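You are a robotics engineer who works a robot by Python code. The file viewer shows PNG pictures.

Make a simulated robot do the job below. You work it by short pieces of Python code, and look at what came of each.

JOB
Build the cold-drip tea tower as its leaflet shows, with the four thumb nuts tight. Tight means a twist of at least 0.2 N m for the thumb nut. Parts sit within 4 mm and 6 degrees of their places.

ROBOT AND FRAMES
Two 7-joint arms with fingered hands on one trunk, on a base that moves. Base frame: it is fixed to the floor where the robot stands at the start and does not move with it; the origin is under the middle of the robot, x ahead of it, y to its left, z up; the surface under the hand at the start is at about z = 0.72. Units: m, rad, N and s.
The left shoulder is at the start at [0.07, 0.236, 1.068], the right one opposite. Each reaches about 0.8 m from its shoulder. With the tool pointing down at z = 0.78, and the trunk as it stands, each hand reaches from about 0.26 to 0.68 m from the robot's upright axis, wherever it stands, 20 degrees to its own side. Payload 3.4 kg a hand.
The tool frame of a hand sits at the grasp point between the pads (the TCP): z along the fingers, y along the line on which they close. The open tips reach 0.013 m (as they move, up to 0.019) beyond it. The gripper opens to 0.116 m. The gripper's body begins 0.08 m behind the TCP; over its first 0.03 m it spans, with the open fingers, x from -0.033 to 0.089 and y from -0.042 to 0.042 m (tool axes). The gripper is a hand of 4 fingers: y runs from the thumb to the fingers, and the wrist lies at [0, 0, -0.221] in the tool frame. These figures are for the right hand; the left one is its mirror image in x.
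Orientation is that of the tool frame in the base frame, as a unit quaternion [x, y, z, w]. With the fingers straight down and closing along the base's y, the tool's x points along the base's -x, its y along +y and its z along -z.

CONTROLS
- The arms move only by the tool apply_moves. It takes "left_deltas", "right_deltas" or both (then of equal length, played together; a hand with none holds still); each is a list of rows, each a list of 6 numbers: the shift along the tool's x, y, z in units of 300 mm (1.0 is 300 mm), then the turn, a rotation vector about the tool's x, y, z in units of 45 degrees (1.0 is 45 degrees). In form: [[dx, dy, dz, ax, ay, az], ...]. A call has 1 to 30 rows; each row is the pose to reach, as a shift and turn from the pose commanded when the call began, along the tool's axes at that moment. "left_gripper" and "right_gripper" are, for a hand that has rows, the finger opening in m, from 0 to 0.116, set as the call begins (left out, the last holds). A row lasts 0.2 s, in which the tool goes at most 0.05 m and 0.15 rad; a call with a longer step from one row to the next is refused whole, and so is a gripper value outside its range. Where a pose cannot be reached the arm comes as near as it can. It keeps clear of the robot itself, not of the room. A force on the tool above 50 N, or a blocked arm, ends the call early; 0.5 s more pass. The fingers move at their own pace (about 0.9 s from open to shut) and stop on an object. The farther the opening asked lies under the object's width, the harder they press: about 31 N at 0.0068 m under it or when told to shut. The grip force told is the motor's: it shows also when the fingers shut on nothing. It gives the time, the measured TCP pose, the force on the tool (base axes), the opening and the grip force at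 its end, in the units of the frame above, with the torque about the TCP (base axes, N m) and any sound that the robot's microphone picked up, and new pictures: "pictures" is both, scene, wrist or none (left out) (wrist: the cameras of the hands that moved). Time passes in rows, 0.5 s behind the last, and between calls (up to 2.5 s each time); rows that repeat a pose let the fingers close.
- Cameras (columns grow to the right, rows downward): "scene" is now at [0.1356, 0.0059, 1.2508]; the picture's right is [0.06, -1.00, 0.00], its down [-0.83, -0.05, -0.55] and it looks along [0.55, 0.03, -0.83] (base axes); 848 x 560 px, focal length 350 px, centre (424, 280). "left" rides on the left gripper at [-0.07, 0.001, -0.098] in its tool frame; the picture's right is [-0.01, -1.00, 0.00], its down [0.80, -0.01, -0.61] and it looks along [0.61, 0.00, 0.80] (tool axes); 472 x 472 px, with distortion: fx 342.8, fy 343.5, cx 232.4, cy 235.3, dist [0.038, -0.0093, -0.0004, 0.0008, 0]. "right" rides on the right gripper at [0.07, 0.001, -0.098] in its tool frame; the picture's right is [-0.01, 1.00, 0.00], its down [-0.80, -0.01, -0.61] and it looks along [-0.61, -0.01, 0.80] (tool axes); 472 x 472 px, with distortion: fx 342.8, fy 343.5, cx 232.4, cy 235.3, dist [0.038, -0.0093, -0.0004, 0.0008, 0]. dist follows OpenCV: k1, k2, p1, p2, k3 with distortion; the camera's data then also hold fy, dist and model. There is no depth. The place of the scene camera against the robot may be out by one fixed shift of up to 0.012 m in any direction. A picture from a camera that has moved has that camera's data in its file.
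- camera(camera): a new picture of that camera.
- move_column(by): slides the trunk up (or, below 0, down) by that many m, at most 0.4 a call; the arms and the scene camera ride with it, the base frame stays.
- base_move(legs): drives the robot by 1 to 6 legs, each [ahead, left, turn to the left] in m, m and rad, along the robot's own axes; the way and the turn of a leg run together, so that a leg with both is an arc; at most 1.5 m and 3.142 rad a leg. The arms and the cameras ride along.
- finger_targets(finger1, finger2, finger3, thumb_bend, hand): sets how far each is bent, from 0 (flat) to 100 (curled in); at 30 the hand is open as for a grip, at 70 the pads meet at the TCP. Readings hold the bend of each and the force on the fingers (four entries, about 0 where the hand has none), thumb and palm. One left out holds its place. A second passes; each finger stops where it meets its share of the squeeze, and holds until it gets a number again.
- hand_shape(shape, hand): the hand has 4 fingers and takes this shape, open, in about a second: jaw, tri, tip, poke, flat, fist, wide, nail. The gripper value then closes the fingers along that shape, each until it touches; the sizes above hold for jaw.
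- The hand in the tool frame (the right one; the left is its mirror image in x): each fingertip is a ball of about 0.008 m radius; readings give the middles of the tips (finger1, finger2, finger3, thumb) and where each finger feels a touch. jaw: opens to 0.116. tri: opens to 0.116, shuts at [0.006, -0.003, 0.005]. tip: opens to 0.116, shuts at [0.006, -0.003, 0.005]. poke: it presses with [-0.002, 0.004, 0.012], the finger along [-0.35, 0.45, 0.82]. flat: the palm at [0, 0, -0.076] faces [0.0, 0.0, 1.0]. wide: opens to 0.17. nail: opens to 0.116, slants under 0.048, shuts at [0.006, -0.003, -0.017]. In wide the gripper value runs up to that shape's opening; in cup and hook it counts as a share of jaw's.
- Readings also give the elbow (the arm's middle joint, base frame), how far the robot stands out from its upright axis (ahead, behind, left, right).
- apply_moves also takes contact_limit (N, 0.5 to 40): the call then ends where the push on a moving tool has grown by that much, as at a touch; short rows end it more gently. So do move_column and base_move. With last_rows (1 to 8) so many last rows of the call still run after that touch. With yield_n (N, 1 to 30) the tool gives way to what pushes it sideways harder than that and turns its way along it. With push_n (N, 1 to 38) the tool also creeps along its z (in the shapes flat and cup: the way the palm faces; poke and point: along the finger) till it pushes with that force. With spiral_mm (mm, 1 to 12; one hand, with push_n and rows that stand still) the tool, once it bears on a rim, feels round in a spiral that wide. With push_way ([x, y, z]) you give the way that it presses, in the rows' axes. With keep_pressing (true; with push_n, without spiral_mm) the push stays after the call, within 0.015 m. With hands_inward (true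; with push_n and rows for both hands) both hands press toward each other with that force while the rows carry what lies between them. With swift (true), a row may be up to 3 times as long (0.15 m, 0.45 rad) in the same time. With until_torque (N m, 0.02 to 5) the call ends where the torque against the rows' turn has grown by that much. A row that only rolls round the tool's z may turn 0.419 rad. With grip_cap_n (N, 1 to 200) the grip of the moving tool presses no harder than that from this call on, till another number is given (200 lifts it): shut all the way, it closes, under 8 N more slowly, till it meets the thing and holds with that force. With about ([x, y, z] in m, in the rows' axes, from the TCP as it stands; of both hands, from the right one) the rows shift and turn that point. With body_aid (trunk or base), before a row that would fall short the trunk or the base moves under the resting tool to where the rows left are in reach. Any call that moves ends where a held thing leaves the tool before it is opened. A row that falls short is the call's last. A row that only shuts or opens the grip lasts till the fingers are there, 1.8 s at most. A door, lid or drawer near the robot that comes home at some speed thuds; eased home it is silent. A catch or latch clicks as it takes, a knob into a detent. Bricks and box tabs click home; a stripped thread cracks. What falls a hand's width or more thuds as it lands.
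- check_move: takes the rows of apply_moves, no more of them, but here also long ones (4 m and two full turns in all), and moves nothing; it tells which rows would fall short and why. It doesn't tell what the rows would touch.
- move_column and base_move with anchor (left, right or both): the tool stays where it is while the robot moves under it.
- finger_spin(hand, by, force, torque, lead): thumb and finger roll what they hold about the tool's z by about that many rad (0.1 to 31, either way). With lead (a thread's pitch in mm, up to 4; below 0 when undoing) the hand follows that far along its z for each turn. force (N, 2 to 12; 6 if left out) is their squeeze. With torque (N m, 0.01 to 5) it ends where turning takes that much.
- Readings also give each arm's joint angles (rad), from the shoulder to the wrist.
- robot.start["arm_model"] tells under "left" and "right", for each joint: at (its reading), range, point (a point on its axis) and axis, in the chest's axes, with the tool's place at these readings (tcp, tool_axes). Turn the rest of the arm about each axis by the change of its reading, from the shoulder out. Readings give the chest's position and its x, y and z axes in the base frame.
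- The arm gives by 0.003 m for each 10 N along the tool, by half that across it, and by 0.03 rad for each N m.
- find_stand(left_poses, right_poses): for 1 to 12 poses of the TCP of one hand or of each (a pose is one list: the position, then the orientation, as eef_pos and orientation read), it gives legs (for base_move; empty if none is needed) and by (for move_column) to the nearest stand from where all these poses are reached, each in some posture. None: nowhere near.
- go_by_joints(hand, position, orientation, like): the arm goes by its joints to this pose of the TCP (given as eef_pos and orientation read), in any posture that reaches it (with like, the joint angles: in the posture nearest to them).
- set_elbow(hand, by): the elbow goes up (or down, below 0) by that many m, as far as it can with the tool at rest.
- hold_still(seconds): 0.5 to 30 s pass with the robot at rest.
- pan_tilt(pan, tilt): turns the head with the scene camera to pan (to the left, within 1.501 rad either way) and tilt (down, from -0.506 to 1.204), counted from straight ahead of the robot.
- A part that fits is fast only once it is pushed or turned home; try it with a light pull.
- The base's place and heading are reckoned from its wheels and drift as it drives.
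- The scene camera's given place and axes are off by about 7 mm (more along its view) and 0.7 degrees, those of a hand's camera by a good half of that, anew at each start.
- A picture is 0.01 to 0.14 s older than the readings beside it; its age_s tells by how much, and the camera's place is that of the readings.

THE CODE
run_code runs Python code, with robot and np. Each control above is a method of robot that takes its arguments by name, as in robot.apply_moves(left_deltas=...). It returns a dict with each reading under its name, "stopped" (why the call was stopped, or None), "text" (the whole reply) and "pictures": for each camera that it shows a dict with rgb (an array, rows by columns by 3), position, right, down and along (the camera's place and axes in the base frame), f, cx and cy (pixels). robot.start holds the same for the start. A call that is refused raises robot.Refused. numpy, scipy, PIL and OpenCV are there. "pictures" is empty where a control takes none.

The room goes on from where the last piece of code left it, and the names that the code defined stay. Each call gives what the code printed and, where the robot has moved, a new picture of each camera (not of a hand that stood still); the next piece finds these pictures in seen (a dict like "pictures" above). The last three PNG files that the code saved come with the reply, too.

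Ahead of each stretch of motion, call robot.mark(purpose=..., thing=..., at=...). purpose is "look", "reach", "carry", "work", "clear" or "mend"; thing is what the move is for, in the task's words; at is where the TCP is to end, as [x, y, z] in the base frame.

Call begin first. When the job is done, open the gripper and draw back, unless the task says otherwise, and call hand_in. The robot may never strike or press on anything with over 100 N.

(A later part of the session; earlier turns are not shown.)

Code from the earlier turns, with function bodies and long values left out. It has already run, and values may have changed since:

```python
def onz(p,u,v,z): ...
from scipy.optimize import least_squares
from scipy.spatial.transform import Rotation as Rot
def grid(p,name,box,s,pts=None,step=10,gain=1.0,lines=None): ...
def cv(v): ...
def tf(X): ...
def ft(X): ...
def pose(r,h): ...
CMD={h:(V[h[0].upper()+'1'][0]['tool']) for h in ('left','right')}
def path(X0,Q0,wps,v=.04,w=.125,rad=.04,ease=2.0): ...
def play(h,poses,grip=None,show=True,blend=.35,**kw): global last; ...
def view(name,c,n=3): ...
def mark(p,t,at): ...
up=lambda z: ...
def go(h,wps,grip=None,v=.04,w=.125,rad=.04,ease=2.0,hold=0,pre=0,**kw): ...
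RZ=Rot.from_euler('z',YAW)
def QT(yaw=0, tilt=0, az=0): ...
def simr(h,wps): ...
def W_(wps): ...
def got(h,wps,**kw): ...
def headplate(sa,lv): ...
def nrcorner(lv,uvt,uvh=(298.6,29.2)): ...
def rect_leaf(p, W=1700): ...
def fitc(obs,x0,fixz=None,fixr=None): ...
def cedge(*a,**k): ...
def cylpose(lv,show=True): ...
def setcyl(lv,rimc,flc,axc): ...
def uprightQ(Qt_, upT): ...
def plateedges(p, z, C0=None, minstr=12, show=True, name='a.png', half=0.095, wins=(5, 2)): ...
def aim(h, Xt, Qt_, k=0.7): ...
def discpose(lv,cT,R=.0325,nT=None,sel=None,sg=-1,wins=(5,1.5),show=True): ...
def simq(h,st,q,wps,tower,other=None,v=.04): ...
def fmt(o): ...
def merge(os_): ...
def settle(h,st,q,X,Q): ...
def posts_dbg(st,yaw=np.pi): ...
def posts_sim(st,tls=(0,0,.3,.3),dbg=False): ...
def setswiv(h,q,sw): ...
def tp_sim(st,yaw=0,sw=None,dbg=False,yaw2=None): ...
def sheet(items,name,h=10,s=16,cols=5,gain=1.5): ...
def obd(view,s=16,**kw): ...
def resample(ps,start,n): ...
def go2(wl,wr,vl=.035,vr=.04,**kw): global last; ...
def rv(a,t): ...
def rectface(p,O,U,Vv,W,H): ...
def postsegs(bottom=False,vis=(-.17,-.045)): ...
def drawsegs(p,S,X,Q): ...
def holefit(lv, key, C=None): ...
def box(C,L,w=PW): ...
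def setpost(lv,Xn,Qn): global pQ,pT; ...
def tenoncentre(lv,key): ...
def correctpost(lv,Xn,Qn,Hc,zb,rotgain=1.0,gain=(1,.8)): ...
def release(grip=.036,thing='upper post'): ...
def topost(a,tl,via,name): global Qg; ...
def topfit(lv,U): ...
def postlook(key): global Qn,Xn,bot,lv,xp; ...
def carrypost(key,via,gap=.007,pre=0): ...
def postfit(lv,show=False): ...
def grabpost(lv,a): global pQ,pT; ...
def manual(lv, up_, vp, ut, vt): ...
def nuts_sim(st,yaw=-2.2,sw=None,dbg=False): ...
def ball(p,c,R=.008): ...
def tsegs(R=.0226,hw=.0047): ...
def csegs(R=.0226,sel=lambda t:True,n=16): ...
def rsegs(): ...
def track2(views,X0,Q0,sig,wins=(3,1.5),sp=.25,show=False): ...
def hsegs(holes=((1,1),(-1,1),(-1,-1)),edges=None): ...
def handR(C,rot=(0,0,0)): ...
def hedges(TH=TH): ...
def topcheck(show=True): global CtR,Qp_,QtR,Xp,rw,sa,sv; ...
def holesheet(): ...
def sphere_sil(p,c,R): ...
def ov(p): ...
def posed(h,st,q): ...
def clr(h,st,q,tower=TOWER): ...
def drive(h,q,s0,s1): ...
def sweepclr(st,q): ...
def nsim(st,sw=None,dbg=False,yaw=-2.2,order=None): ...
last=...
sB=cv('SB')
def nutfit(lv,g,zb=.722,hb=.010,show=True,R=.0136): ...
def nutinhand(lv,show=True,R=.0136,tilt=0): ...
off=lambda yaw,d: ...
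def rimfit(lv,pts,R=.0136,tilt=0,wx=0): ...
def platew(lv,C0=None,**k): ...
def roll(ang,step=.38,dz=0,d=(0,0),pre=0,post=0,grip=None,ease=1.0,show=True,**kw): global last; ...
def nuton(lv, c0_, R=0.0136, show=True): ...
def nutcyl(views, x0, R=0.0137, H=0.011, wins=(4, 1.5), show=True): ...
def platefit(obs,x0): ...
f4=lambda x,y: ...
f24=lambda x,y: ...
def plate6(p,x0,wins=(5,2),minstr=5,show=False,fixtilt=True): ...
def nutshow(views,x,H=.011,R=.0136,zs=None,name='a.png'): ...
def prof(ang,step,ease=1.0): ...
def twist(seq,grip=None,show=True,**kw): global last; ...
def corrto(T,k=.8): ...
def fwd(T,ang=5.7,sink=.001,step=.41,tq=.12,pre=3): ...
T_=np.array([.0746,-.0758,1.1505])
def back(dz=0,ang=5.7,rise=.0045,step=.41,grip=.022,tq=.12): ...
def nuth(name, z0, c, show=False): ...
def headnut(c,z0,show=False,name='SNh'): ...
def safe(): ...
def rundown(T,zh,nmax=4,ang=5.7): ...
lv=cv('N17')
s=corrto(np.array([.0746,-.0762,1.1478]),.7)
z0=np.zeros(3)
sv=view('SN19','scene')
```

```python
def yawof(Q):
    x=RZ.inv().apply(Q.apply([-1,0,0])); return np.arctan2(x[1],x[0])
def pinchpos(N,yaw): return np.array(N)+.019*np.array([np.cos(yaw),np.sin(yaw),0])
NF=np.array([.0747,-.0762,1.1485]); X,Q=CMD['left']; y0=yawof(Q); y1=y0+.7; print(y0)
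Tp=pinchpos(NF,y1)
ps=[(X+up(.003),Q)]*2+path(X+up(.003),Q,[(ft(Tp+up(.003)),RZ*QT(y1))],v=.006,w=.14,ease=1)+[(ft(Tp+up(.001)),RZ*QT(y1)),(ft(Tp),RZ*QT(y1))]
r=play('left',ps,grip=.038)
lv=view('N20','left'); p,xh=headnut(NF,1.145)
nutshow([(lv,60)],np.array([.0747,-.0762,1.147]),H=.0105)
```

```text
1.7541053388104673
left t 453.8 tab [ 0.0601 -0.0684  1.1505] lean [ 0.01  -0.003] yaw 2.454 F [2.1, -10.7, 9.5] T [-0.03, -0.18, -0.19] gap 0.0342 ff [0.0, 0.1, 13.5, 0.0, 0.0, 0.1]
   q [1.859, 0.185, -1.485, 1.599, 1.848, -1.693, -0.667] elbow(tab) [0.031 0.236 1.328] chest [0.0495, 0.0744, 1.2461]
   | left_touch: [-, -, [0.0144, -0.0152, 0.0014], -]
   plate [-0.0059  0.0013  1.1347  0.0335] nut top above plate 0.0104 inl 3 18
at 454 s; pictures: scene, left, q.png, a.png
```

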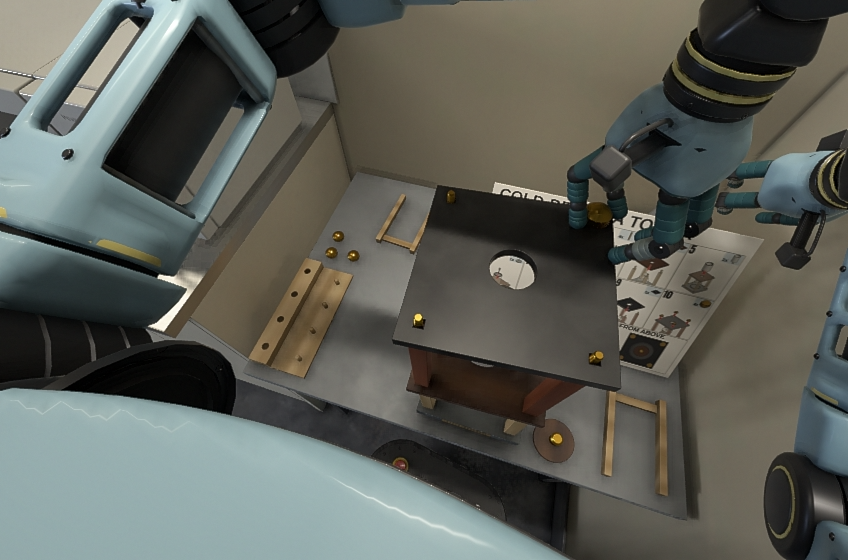

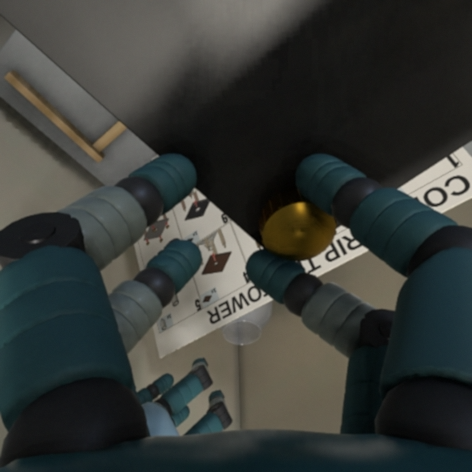

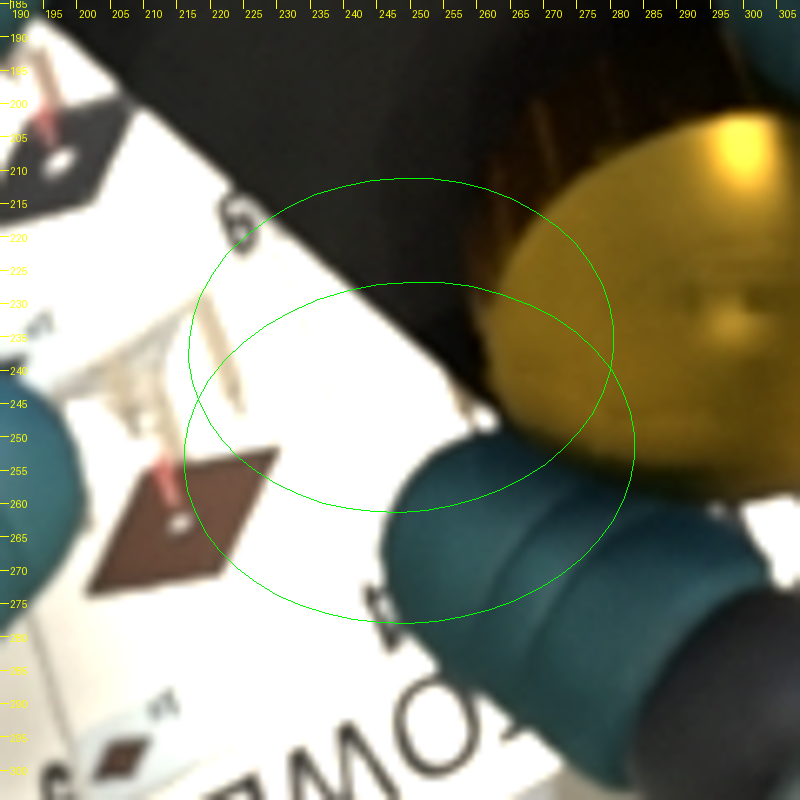

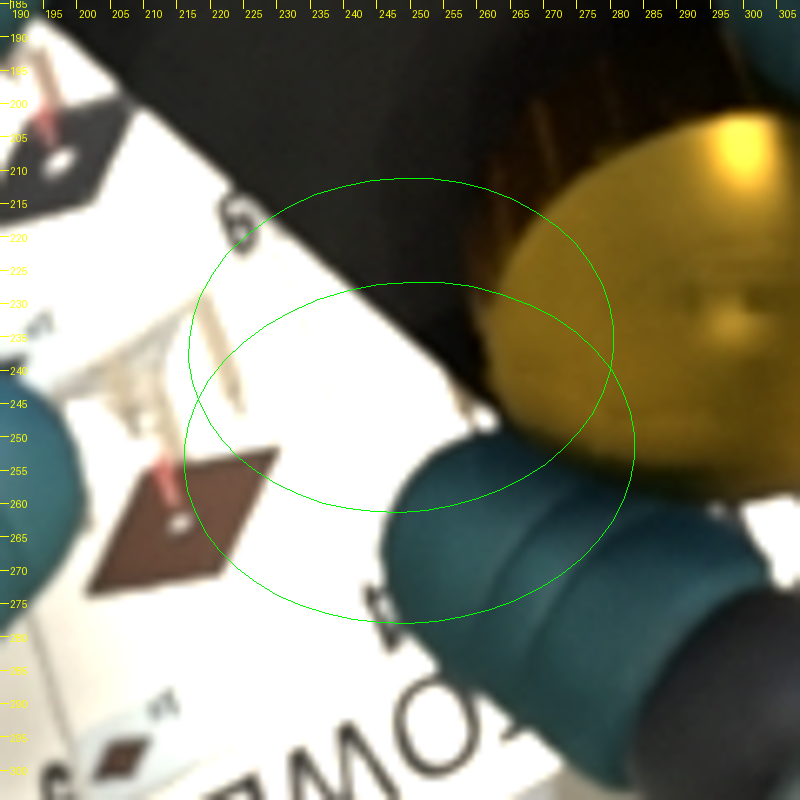

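```python
print([l for l in last['text'].split('\n') if l.startswith('left')])
sv=view('SN21','scene'); lv=cv('N20')
p=plate6(sv,[-.002,.018,1.131,.0],wins=(10,5,2),show=True)
X,Q=pose(last,'left'); print('cmd',tf(CMD['left'][0]),'tips',[tf(X+Q.apply(t)).round(4) for t in last['left_fingertips']])
c=tf(onz(lv,298,231,1.1485)); print('nut',c.round(4),'tool',Q.inv().apply(ft(c)-X).round(4),'F tab',RZ.inv().apply(last['left_wrist_force']).round(1))
```

```text
['left_eef_pos: [0.423, -0.0719, 1.1505]', 'left_orientation: [0.916, -0.402, 0.005, 0.0]', 'left_wrist_force: [2.1, -10.7, 9.5]', 'left_ft_torque: [-0.03, -0.18, -0.19]', 'left_finger_gap: 0.0342', 'left_grip_force: 0.9', 'left_shape: jaw', 'left_bend: [59.0, 59.0, 71.0, 57.0]', 'left_finger forces: [0.0, 0.1, 13.5, 0.0, 0.0, 0.1]', 'left_fingertips: [[-0.019, 0.0252, 0.0039], [0.019, 0.0233, 0.0043], [0.0184, -0.0093, -0.0014], [-0.0191, -0.0258, 0.004]]', 'left_touch: [-, -, [0.0144, -0.0152, 0.0014], -]', 'left_joint angles: [1.859, 0.185, -1.485, 1.599, 1.848, -1.693, -0.667]', 'left_elbow: [0.4363, 0.2334, 1.3279]', "left joints allow a turn about the tool's z of: [2.269, -4.189]"]
plate6 [-0.006   0.0138  1.1337  0.0764] [8, 10, 22, 17] 11
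cmd [ 0.06   -0.0656  1.1492] tips [array([ 0.0295, -0.0758,  1.1463]), array([ 0.06  , -0.0985,  1.1463]), array([ 0.0802, -0.0729,  1.1521]), array([ 0.0618, -0.0364,  1.1464])]
nut [ 0.0758 -0.0545  1.1485] tool [ 0.0033 -0.0207  0.0021] F tab [  3.6 -10.3   9.5]
at 454 s; pictures: none, as the robot has not moved
```

```python
mark('mend','top plate',ft([.05,-.098,1.149]))
X,Q=CMD['left']
r=go('left',[(X+RZ.apply([-.005,-.019,0]),Q)],v=.0016,ease=1.5,blend=0)
print(last['left_fingertips'])
sv=view('SN22','scene'); lv=view('N22','left')
p=plate6(sv,[-.003,.006,1.131,.03],wins=(10,5,2))
```

```text
left t 457.0 tab [ 0.0544 -0.0842  1.1492] lean [0.001 0.004] yaw 2.458 F [-0.4, -2.3, 2.9] T [0.06, -0.09, -0.08] gap 0.0372 ff [0.0, 0.0, 5.7, 0.0, 2.2, 0.0]
   q [1.857, 0.119, -1.484, 1.541, 1.848, -1.698, -0.653] elbow(tab) [0.031 0.216 1.328] chest [0.0492, 0.0783, 1.2471]
   | left_touch: [-, -, [0.0139, -0.026, -0.0019], [-0.0116, -0.0282, 0.0012]]
[[-0.0188, 0.0264, 0.0042], [0.0193, 0.0249, 0.0036], [0.0187, -0.0187, 0.0032], [-0.0181, -0.0268, 0.0044]]
plate6 [-0.0071  0.0073  1.1339  0.0813] [8, 18, 22, 20] 11
at 457 s; pictures: scene, left
```

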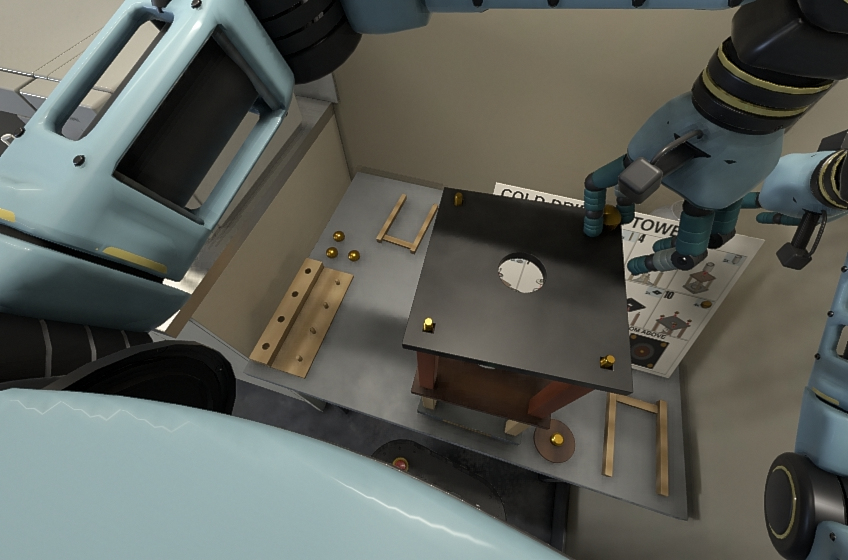

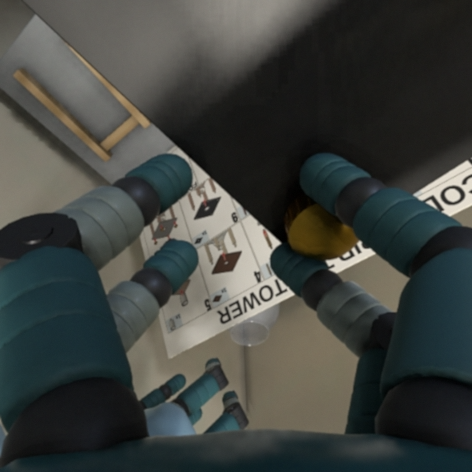

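```python
X,Q=CMD['left']
r=go('left',[(X+RZ.apply([-.001,-.014,0.001]),Q),(X+RZ.apply([-.004,-.021,0.004]),Q)],v=.0016,ease=1.5,blend=0,rad=.003)
print(last['left_fingertips'])
sv=view('SN23','scene'); lv=view('N23','left')
p=plate6(sv,[-.003,.002,1.131,.03],wins=(10,5,2))
im=np.hstack([sB['rgb'][165:470,395:665],sv['rgb'][165:470,395:665]]); grid(im,'a.png',(0,0,540,305),3.5,gain=1.6,step=20)
```

```text
left t 460.6 tab [ 0.0506 -0.1041  1.1508] lean [0.001 0.002] yaw 2.462 F [0.1, 1.1, 0.7] T [-0.01, 0.01, 0.0] gap 0.0391 ff [0.0, 0.1, 0.0, 0.0, 0.0, 0.0]
   q [1.857, 0.044, -1.48, 1.463, 1.845, -1.702, -0.651] elbow(tab) [0.028 0.197 1.328] chest [0.0494, 0.0787, 1.2472]
[[-0.0188, 0.0264, 0.0042], [0.0196, 0.0274, 0.0042], [0.0188, -0.0258, 0.0037], [-0.0181, -0.0268, 0.0044]]
plate6 [-0.0011 -0.0007  1.1307  0.013 ] [18, 19, 22, 15] 13
at 461 s; pictures: scene, left, a.png
```

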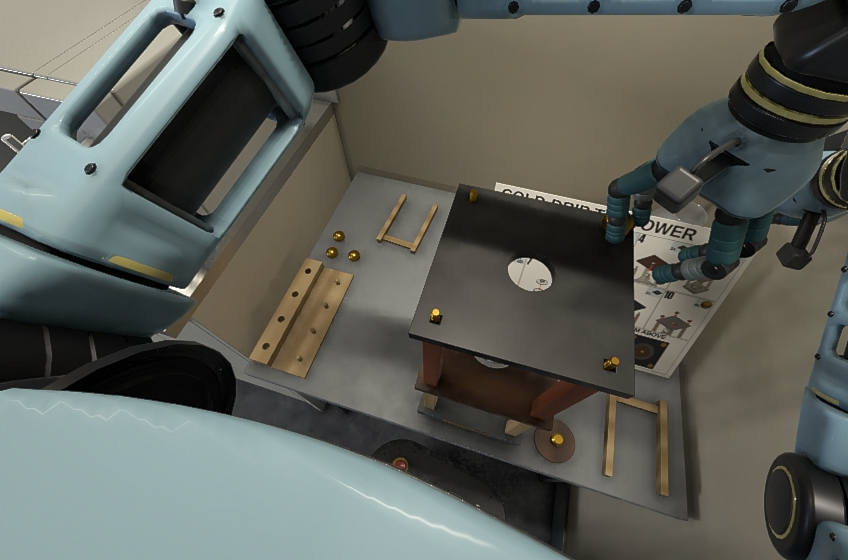

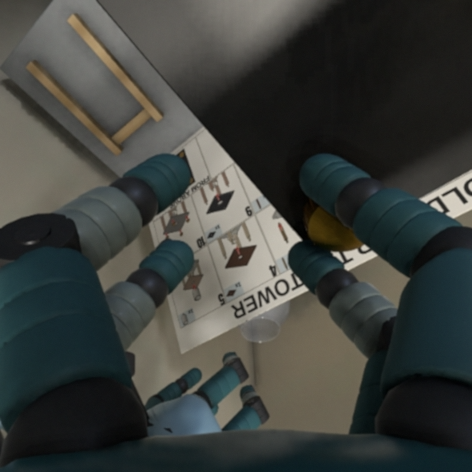

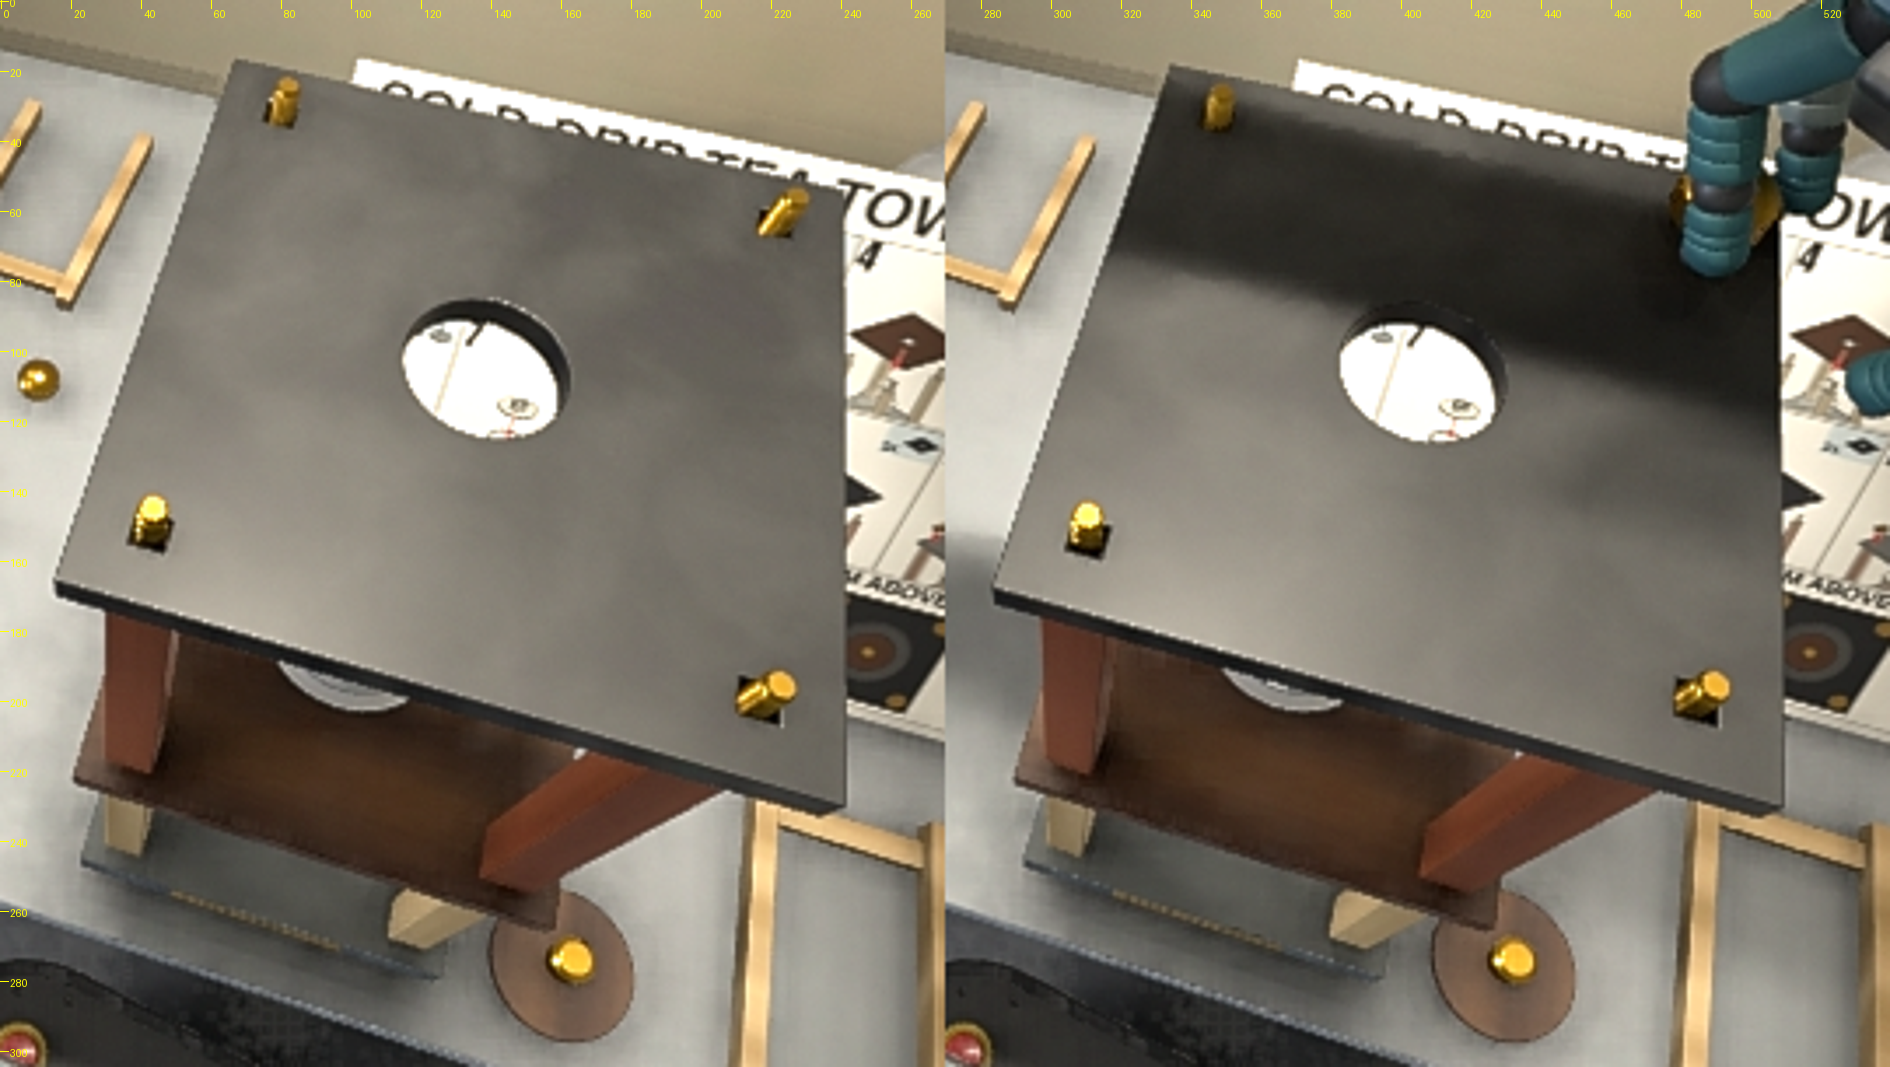

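```python
NF=np.array([.0748,-.0756,1.1485]); y1=2.46; Tp=pinchpos(NF,y1); X,Q=CMD['left']
mark('mend','thumb nut',ft(Tp))
r=go('left',[(X+RZ.apply([-.001,-.002,.021]),Q),aim('left',Tp+up(.023),QT(y1)),aim('left',Tp+up(.001),QT(y1))],v=.009,ease=1.5,rad=.007,grip=.044)
lv=view('N24','left'); p,xh=headnut(NF,1.145)
nutshow([(lv,60)],np.array([*NF[:2],1.1475]),H=.0105)
```

```text
left t 463.2 tab [ 0.0584 -0.0626  1.1484] lean [0. 0.] yaw 2.462 F [-0.2, -1.1, 0.6] T [0.03, 0.01, -0.03] gap 0.0439 ff [0.1, 0.0, 0.1, 0.0, 0.0, 0.1]
   q [1.847, 0.192, -1.478, 1.606, 1.847, -1.702, -0.656] elbow(tab) [0.034 0.24  1.325] chest [0.0505, 0.0783, 1.2459]
   plate [-0.0007 -0.0009  1.1305  0.0088] nut top above plate 0.0157 inl 7 18
at 463 s; pictures: scene, left, q.png, a.png
```

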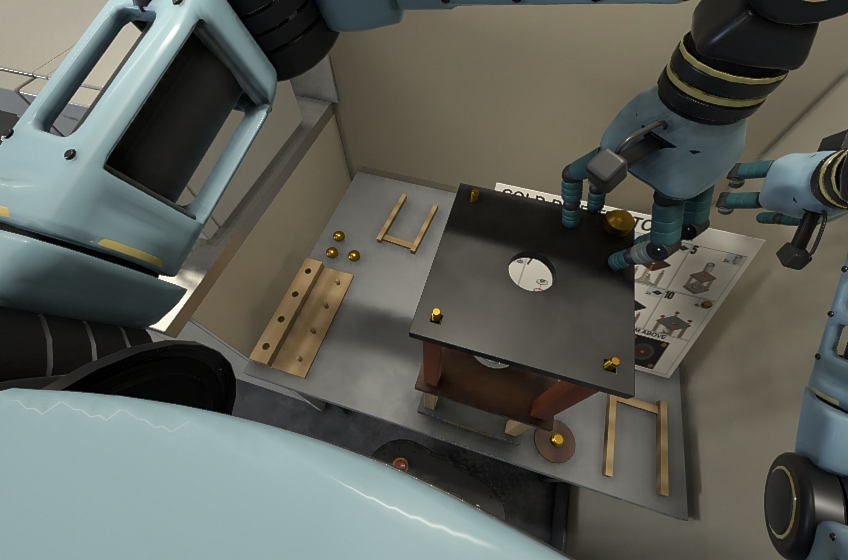

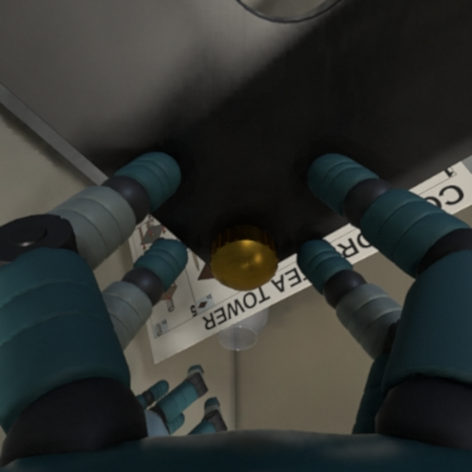

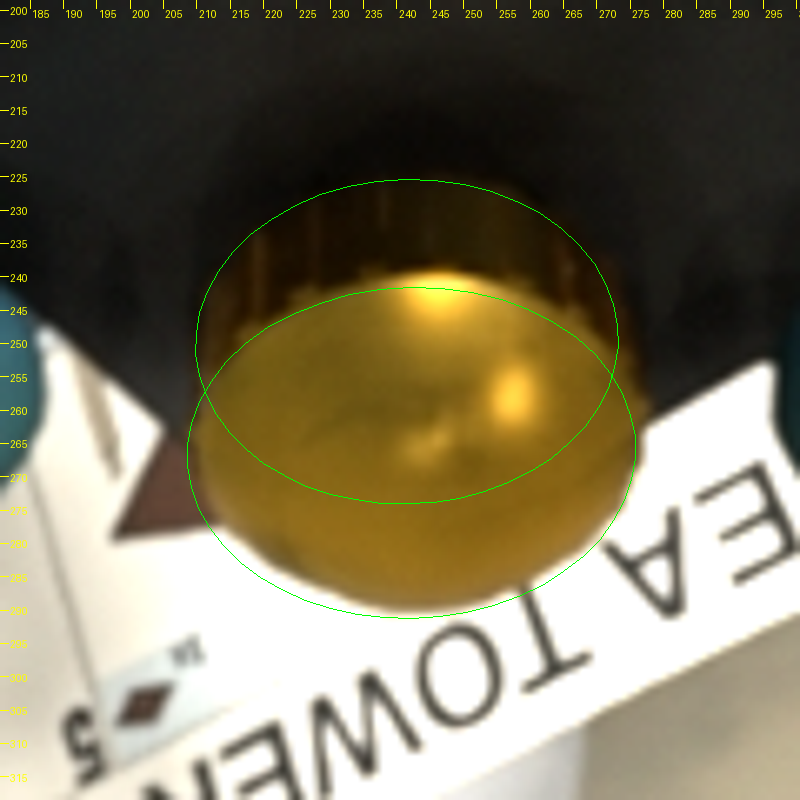

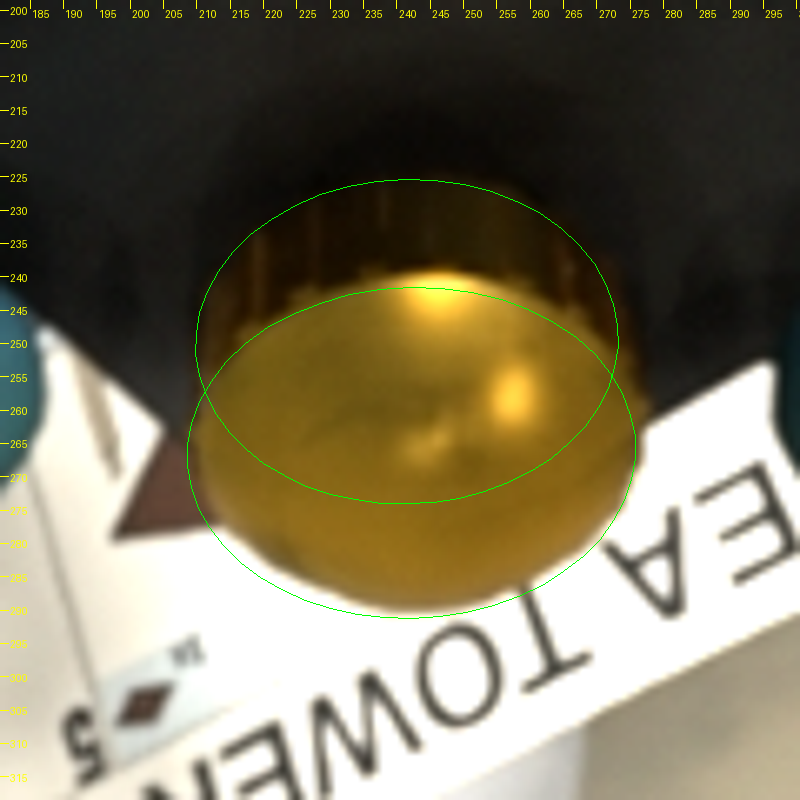

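```python
X,Q=CMD['left']; mark('work','thumb nut',X)
r=play('left',[(X+Q.apply([.001,-.0003,0]),Q)]*10,grip=0.0,grip_cap_n=200,blend=0)
print(last['left_fingertips'],last['left_mean force'])
lv=view('N25','left'); p,xh=headnut(NF,1.145)
```

```text
left t 465.4 tab [ 0.0592 -0.0627  1.1469] lean [0.001 0.002] yaw 2.460 F [0.1, 0.4, -1.3] T [0.01, 0.04, -0.06] gap 0.0072 ff [0.0, 27.1, 27.3, 0.0, 0.0, 0.0]
   q [1.845, 0.192, -1.48, 1.604, 1.845, -1.702, -0.66] elbow(tab) [0.035 0.237 1.322] chest [0.0507, 0.078, 1.2459]
   | left_touch: [-, [0.0188, 0.0127, 0.0037], [0.0181, -0.0135, 0.0036], -]
[[-0.0188, 0.0031, 0.0036], [0.0198, 0.0182, 0.0035], [0.019, -0.0174, 0.0043], [-0.019, -0.0039, 0.0022]] [0.06, -0.27, -0.28]
   plate [-0.0016 -0.0023  1.1304  0.0205] nut top above plate 0.0163 inl 4 18
at 467 s; pictures: scene, left
```

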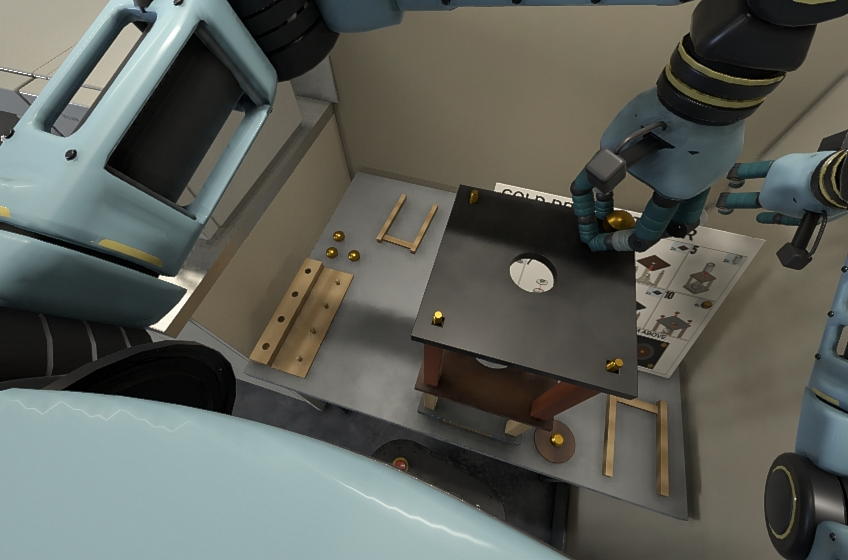

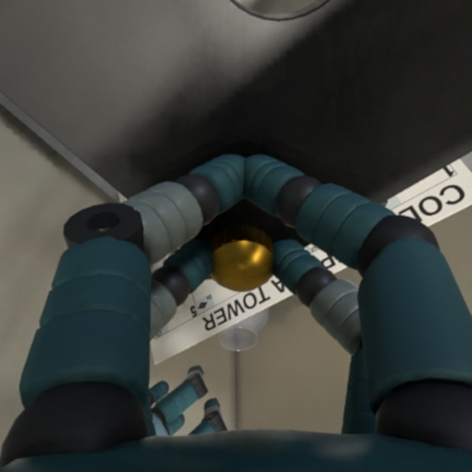

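```python
def pturn(ang,step=.025,tq=None,hold=2,ab=(.0187,0,0)):
    global last
    X,Q=CMD['left']; P=X+Q.apply(ab); n=int(np.ceil(abs(ang)/step)); ps=[]
    for a in np.linspace(0,ang,n+1)[1:]:
        Qn=Q*Rot.from_rotvec([0,0,a]); ps.append((P-Qn.apply(ab),Qn))
    y0=yawof(pose(last,'left')[1]); kw={'until_torque':tq} if tq else {}
    r=play('left',ps+[ps[-1]]*hold,blend=0,**kw)
    print('   turned %.3f'%((y0-yawof(pose(last,'left')[1])+np.pi)%(2*np.pi)-np.pi),'meanF',r.get('left_mean force'))
    X,Q=pose(last,'left'); F=np.array(r.get('left_mean force') or r['left_wrist_force']); T=np.array(r['left_ft_torque'])-np.cross(Q.apply([*ab[:2],.004]),F)
    print('   twist about the nut %.3f'%T[2]); return T[2]
t=pturn(.65,tq=.3)
p,xh=headnut(NF,1.145)
```

```text
left t 473.6 tab [ 0.0633 -0.0593  1.1485] lean [-0.004 -0.   ] yaw 2.187 F [0.7, -0.8, -1.8] T [0.01, -0.02, 0.26] gap 0.0073 ff [0.0, 28.1, 27.8, 0.0, 0.1, 0.0]
   q [1.838, 0.202, -1.47, 1.6, 1.84, -1.714, -0.946] elbow(tab) [0.035 0.24  1.319] chest [0.0504, 0.0773, 1.2463]
   | left_touch: [-, [0.0185, 0.0135, 0.0044], [0.0188, -0.0125, 0.0035], -]
   | stopped in row 13 (left hand): the torque grew by the amount asked; the commanded pose is now the measured one
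   turned 0.273 meanF None
   twist about the nut 0.255
   plate [ 0.0043  0.0024  1.1308 -0.0523] nut top above plate 0.0156 inl 4 18
at 474 s; pictures: scene, left
```

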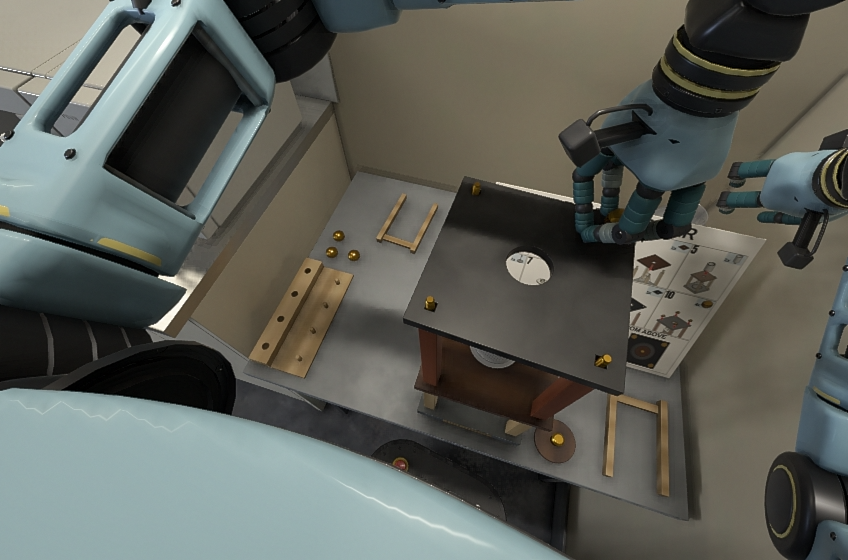

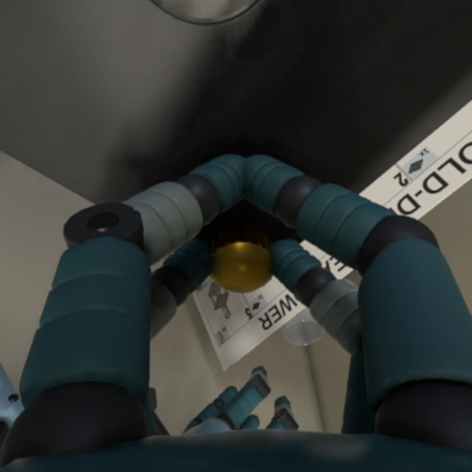

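```python
t=pturn(.10,step=.02,hold=2)
p,xh=headnut(NF,1.145); sv=cv('SNh'); p=plate6(sv,[.005,.004,1.131,-.07],wins=(8,4,2))
```

```text
left t 477.8 tab [ 0.0641 -0.0579  1.1462] lean [-0.007 -0.001] yaw 2.080 F [-1.6, 1.3, -1.3] T [0.04, 0.04, 0.04] gap 0.0074 ff [0.1, 26.1, 26.4, 0.1, 0.0, 0.1]
   q [1.824, 0.208, -1.459, 1.6, 1.829, -1.721, -1.058] elbow(tab) [0.036 0.242 1.314] chest [0.0504, 0.0795, 1.2448]
   | left_touch: [-, [0.0196, 0.0117, 0.0033], [0.0197, -0.0119, 0.0043], -]
   turned 0.107 meanF [-0.69, 1.54, -0.85]
   twist about the nut 0.042
   plate [ 0.001  -0.0057  1.1314  0.0083] nut top above plate 0.0137 inl 5 18
plate6 [ 0.001  -0.0057  1.1315  0.0084] [6, 22, 22, 13] 14
at 478 s; pictures: scene, left
```

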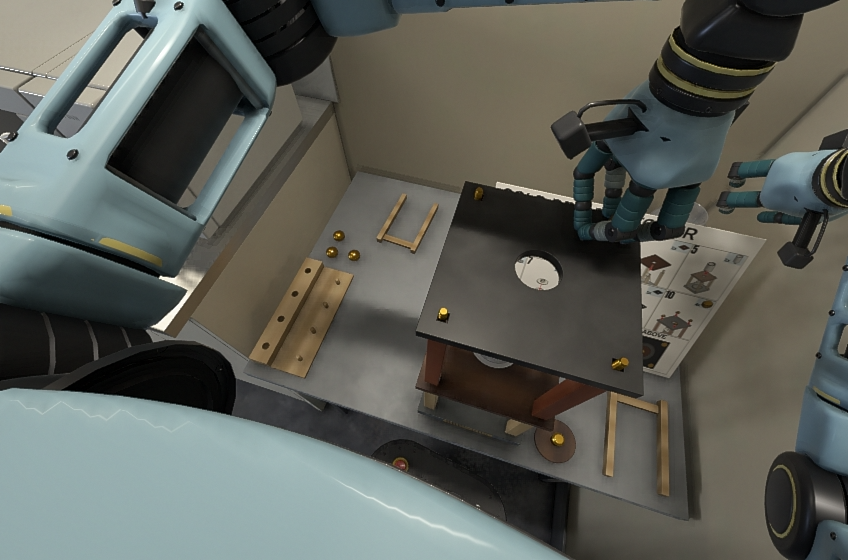

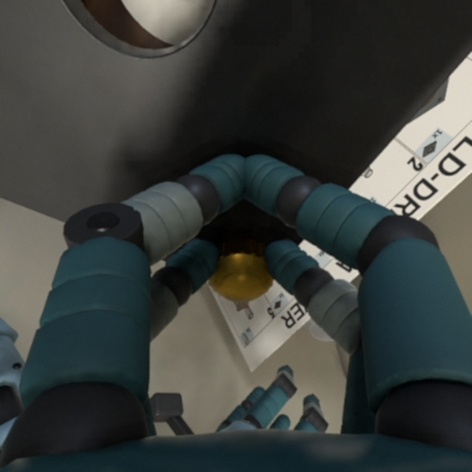

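```python
print([l for l in last['text'].split('\n') if not l.startswith(('left_','right_','chest','head','trunk','robot','stands','clock'))])
X,Q=CMD['left']; s=RZ.apply([-.0015,.005,.0005])
r=play('left',[(X+s*u,Q) for u in(.25,.5,.75,1)],blend=0)
X,Q=CMD['left']; mark('clear','thumb nut',X+up(.03))
r=play('left',[(X+up(.001),Q),(X+up(.002),Q),(X+up(.003),Q)]+path(X+up(.003),Q,[(X+up(.032),Q)],v=.012,ease=1),grip=.042)
p,xh=headnut(NF,1.145,show=True); lv=view('N27','left')
```

```text
["left joints allow a turn about the tool's z of: [1.92, -4.538]"]
left t 481.8 tab [ 0.0629 -0.0537  1.1474] lean [-0.007 -0.001] yaw 2.080 F [-0.6, 0.2, -3.7] T [0.04, 0.04, 0.0] gap 0.0074 ff [0.0, 25.6, 25.7, 0.1, 0.0, 0.0]
   q [1.824, 0.225, -1.456, 1.623, 1.833, -1.724, -1.052] elbow(tab) [0.034 0.247 1.316] chest [0.0508, 0.0791, 1.2448]
   | left_touch: [-, [0.0197, 0.012, 0.0043], [0.02, -0.0112, 0.0039], -]
left t 483.8 tab [ 0.0614 -0.0515  1.1807] lean [-0.008 -0.003] yaw 2.080 F [0.6, -0.1, 0.5] T [0.03, 0.0, -0.03] gap 0.0413 ff [0.1, 0.1, 0.2, 0.1, 0.0, 0.0]
   q [1.868, 0.209, -1.407, 1.571, 1.873, -1.787, -1.066] elbow(tab) [0.032 0.243 1.33 ] chest [0.0506, 0.0792, 1.2448]
   plate [ 0.0003 -0.0014  1.1299 -0.0019] nut top above plate 0.0152 inl 5 18
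at 484 s; pictures: scene, left, q.png, a.png
```

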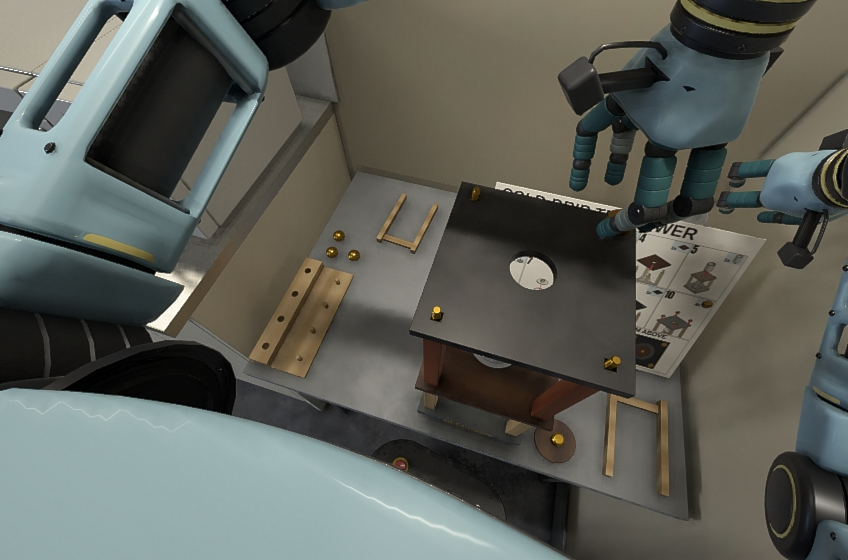

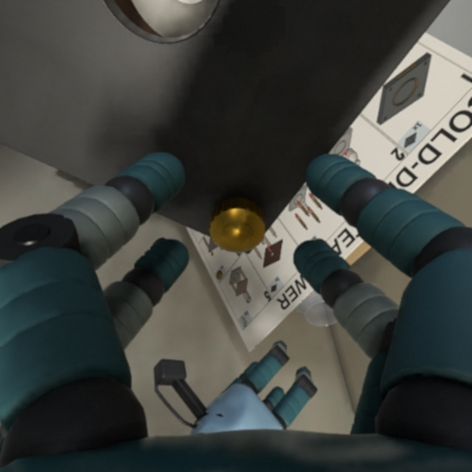

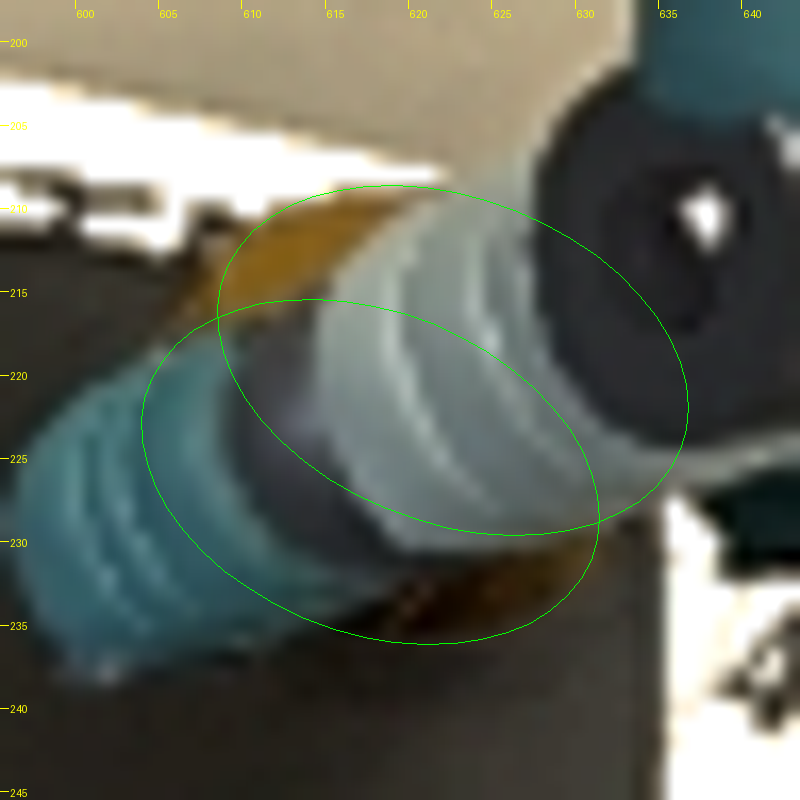

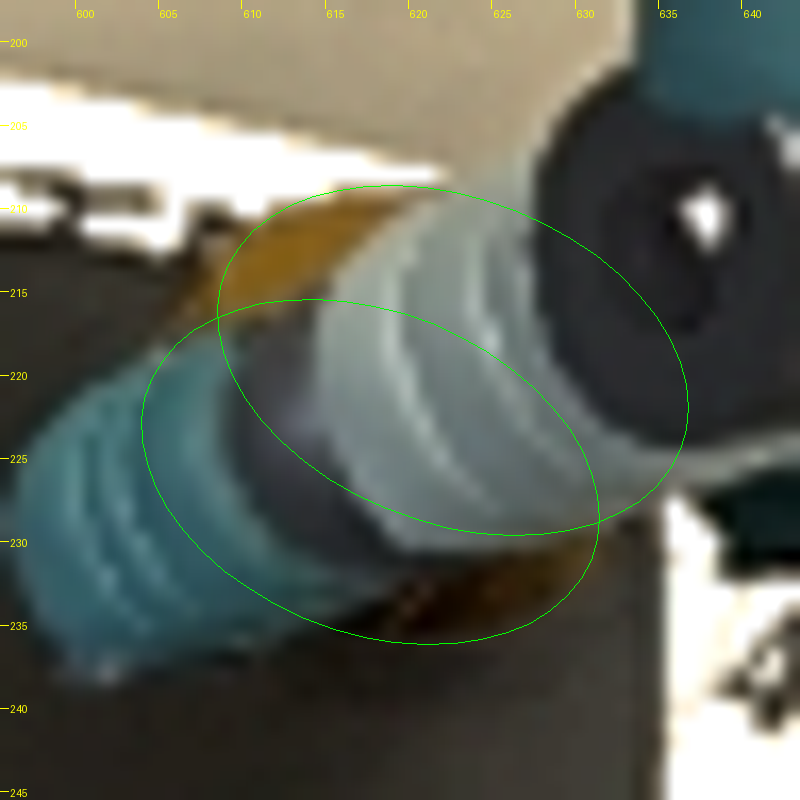

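```python
g=np.array([.1975,.3475,.7345]); YP=-1.45; y0=2.08-2*np.pi
w=[([.12,.12,1.185],QT(y0+.75)),([.175,.24,1.13],QT(y0+1.35)),([.19,.31,.9],QT(YP-.35)),(g+up(.045),QT(YP))]
simr('left',w)
mark('reach','thumb nut',ft(g))
r=got('left',w,grip=.026,w=.145,v=.045,rad=.05)
lv=view('N30','left'); x=nutfit(lv,g,zb=.7265,hb=.0105); lv30=lv
```

```text
sim err 0.000 jl 0.18 sw 0.34 E [-0.04  0.44  1.18] q [ 1.2   0.98 -1.83  1.28  1.52 -0.96  0.61] {'micro': 0.031}
left t 489.3 tab [0.2003 0.3477 0.781 ] lean [ 0.002 -0.004] yaw -1.454 F [-0.2, -0.4, -0.9] T [-0.02, -0.01, 0.01] gap 0.0258 ff [0.0, 0.1, 0.0, 0.0, 0.1, 0.0]
   q [1.216, 0.981, -1.841, 1.276, 1.534, -0.967, 0.597] elbow(tab) [-0.038  0.439  1.175] chest [0.0503, 0.0794, 1.2441]
nut [0.1978 0.3447] res [0.  0.1 0.  0.  0.1 0.  0.  0.1 0.3 0.1 0.2]
at 489 s; pictures: scene, left, a.png
```

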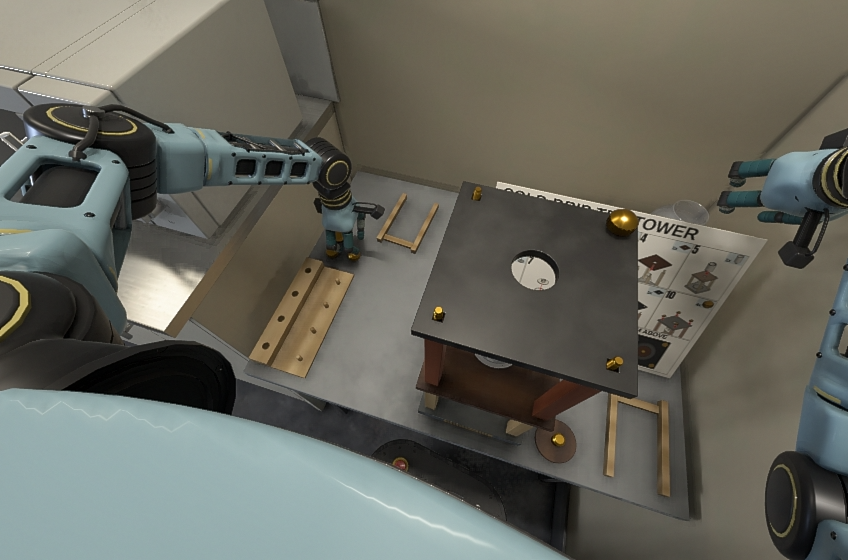

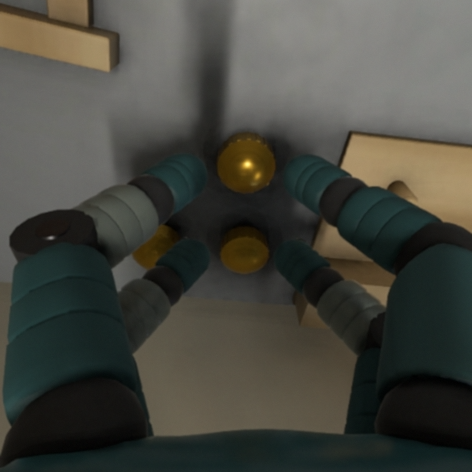

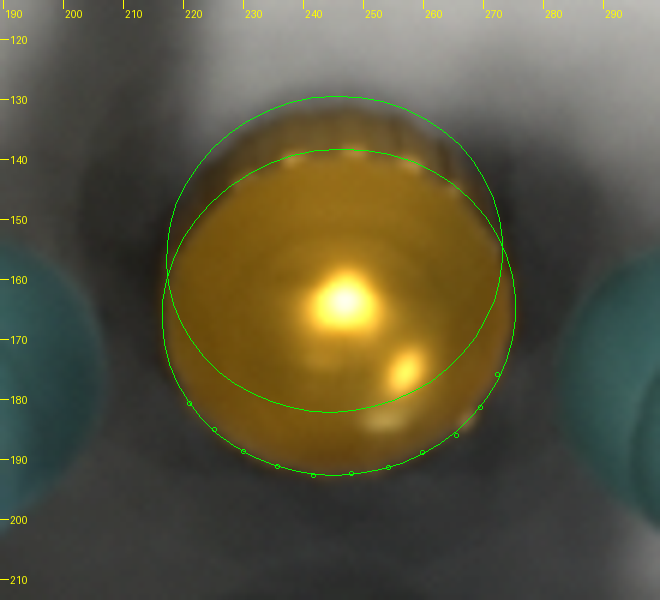

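```python
g=np.array([.1977,.3455,.7358])
r=go('left',[aim('left',g+up(.012),QT(YP)),aim('left',g,QT(YP))],v=.012,ease=2,rad=.004)
lv=view('N31','left')
def nuttri(views,x0,show=True):
    x=np.array([*x0,.0136])
    for w in(5,2):
        obs=[]
        for p in views:
            cam=tf(p['position']); az=np.arctan2(cam[1]-x[1],cam[0]-x[0])
            obs+=[(p,e) for e in cedge(p,ft(x[:3]),x[3],w,0,n=40,sel=lambda t:np.cos(t-az)<.0 or np.cos(t-az)>.7)]
        s=least_squares(lambda x:np.array([np.linalg.norm(tf(onz(p,*e,x[2]))[:2]-x[:2])-x[3] for p,e in obs])*1e3,x,x_scale=1e-3,loss='cauchy',f_scale=.2); x=s.x
    print('nut',x.round(4),(np.abs(s.fun)<.4).sum(),len(obs))
    if show: nutshow([(p,55) for p in views],x[:3],H=.0105,R=x[3])
    return x
x=nuttri([lv30,lv],[.1977,.3455,.735])
```

```text
left t 490.9 tab [0.2001 0.3428 0.7345] lean [-0.002  0.004] yaw -1.457 F [-0.1, 0.1, -0.3] T [-0.01, 0.0, 0.01] gap 0.0258 ff [0.0, 0.0, 0.1, 0.1, 0.0, 0.1]
   q [1.107, 0.864, -1.827, 1.101, 1.557, -0.894, 0.548] elbow(tab) [-0.027  0.411  1.147] chest [0.0504, 0.0793, 1.2441]
nut [0.1976 0.3463 0.7338 0.0138] 49 60
at 491 s; pictures: scene, left, q.png, a.png
```

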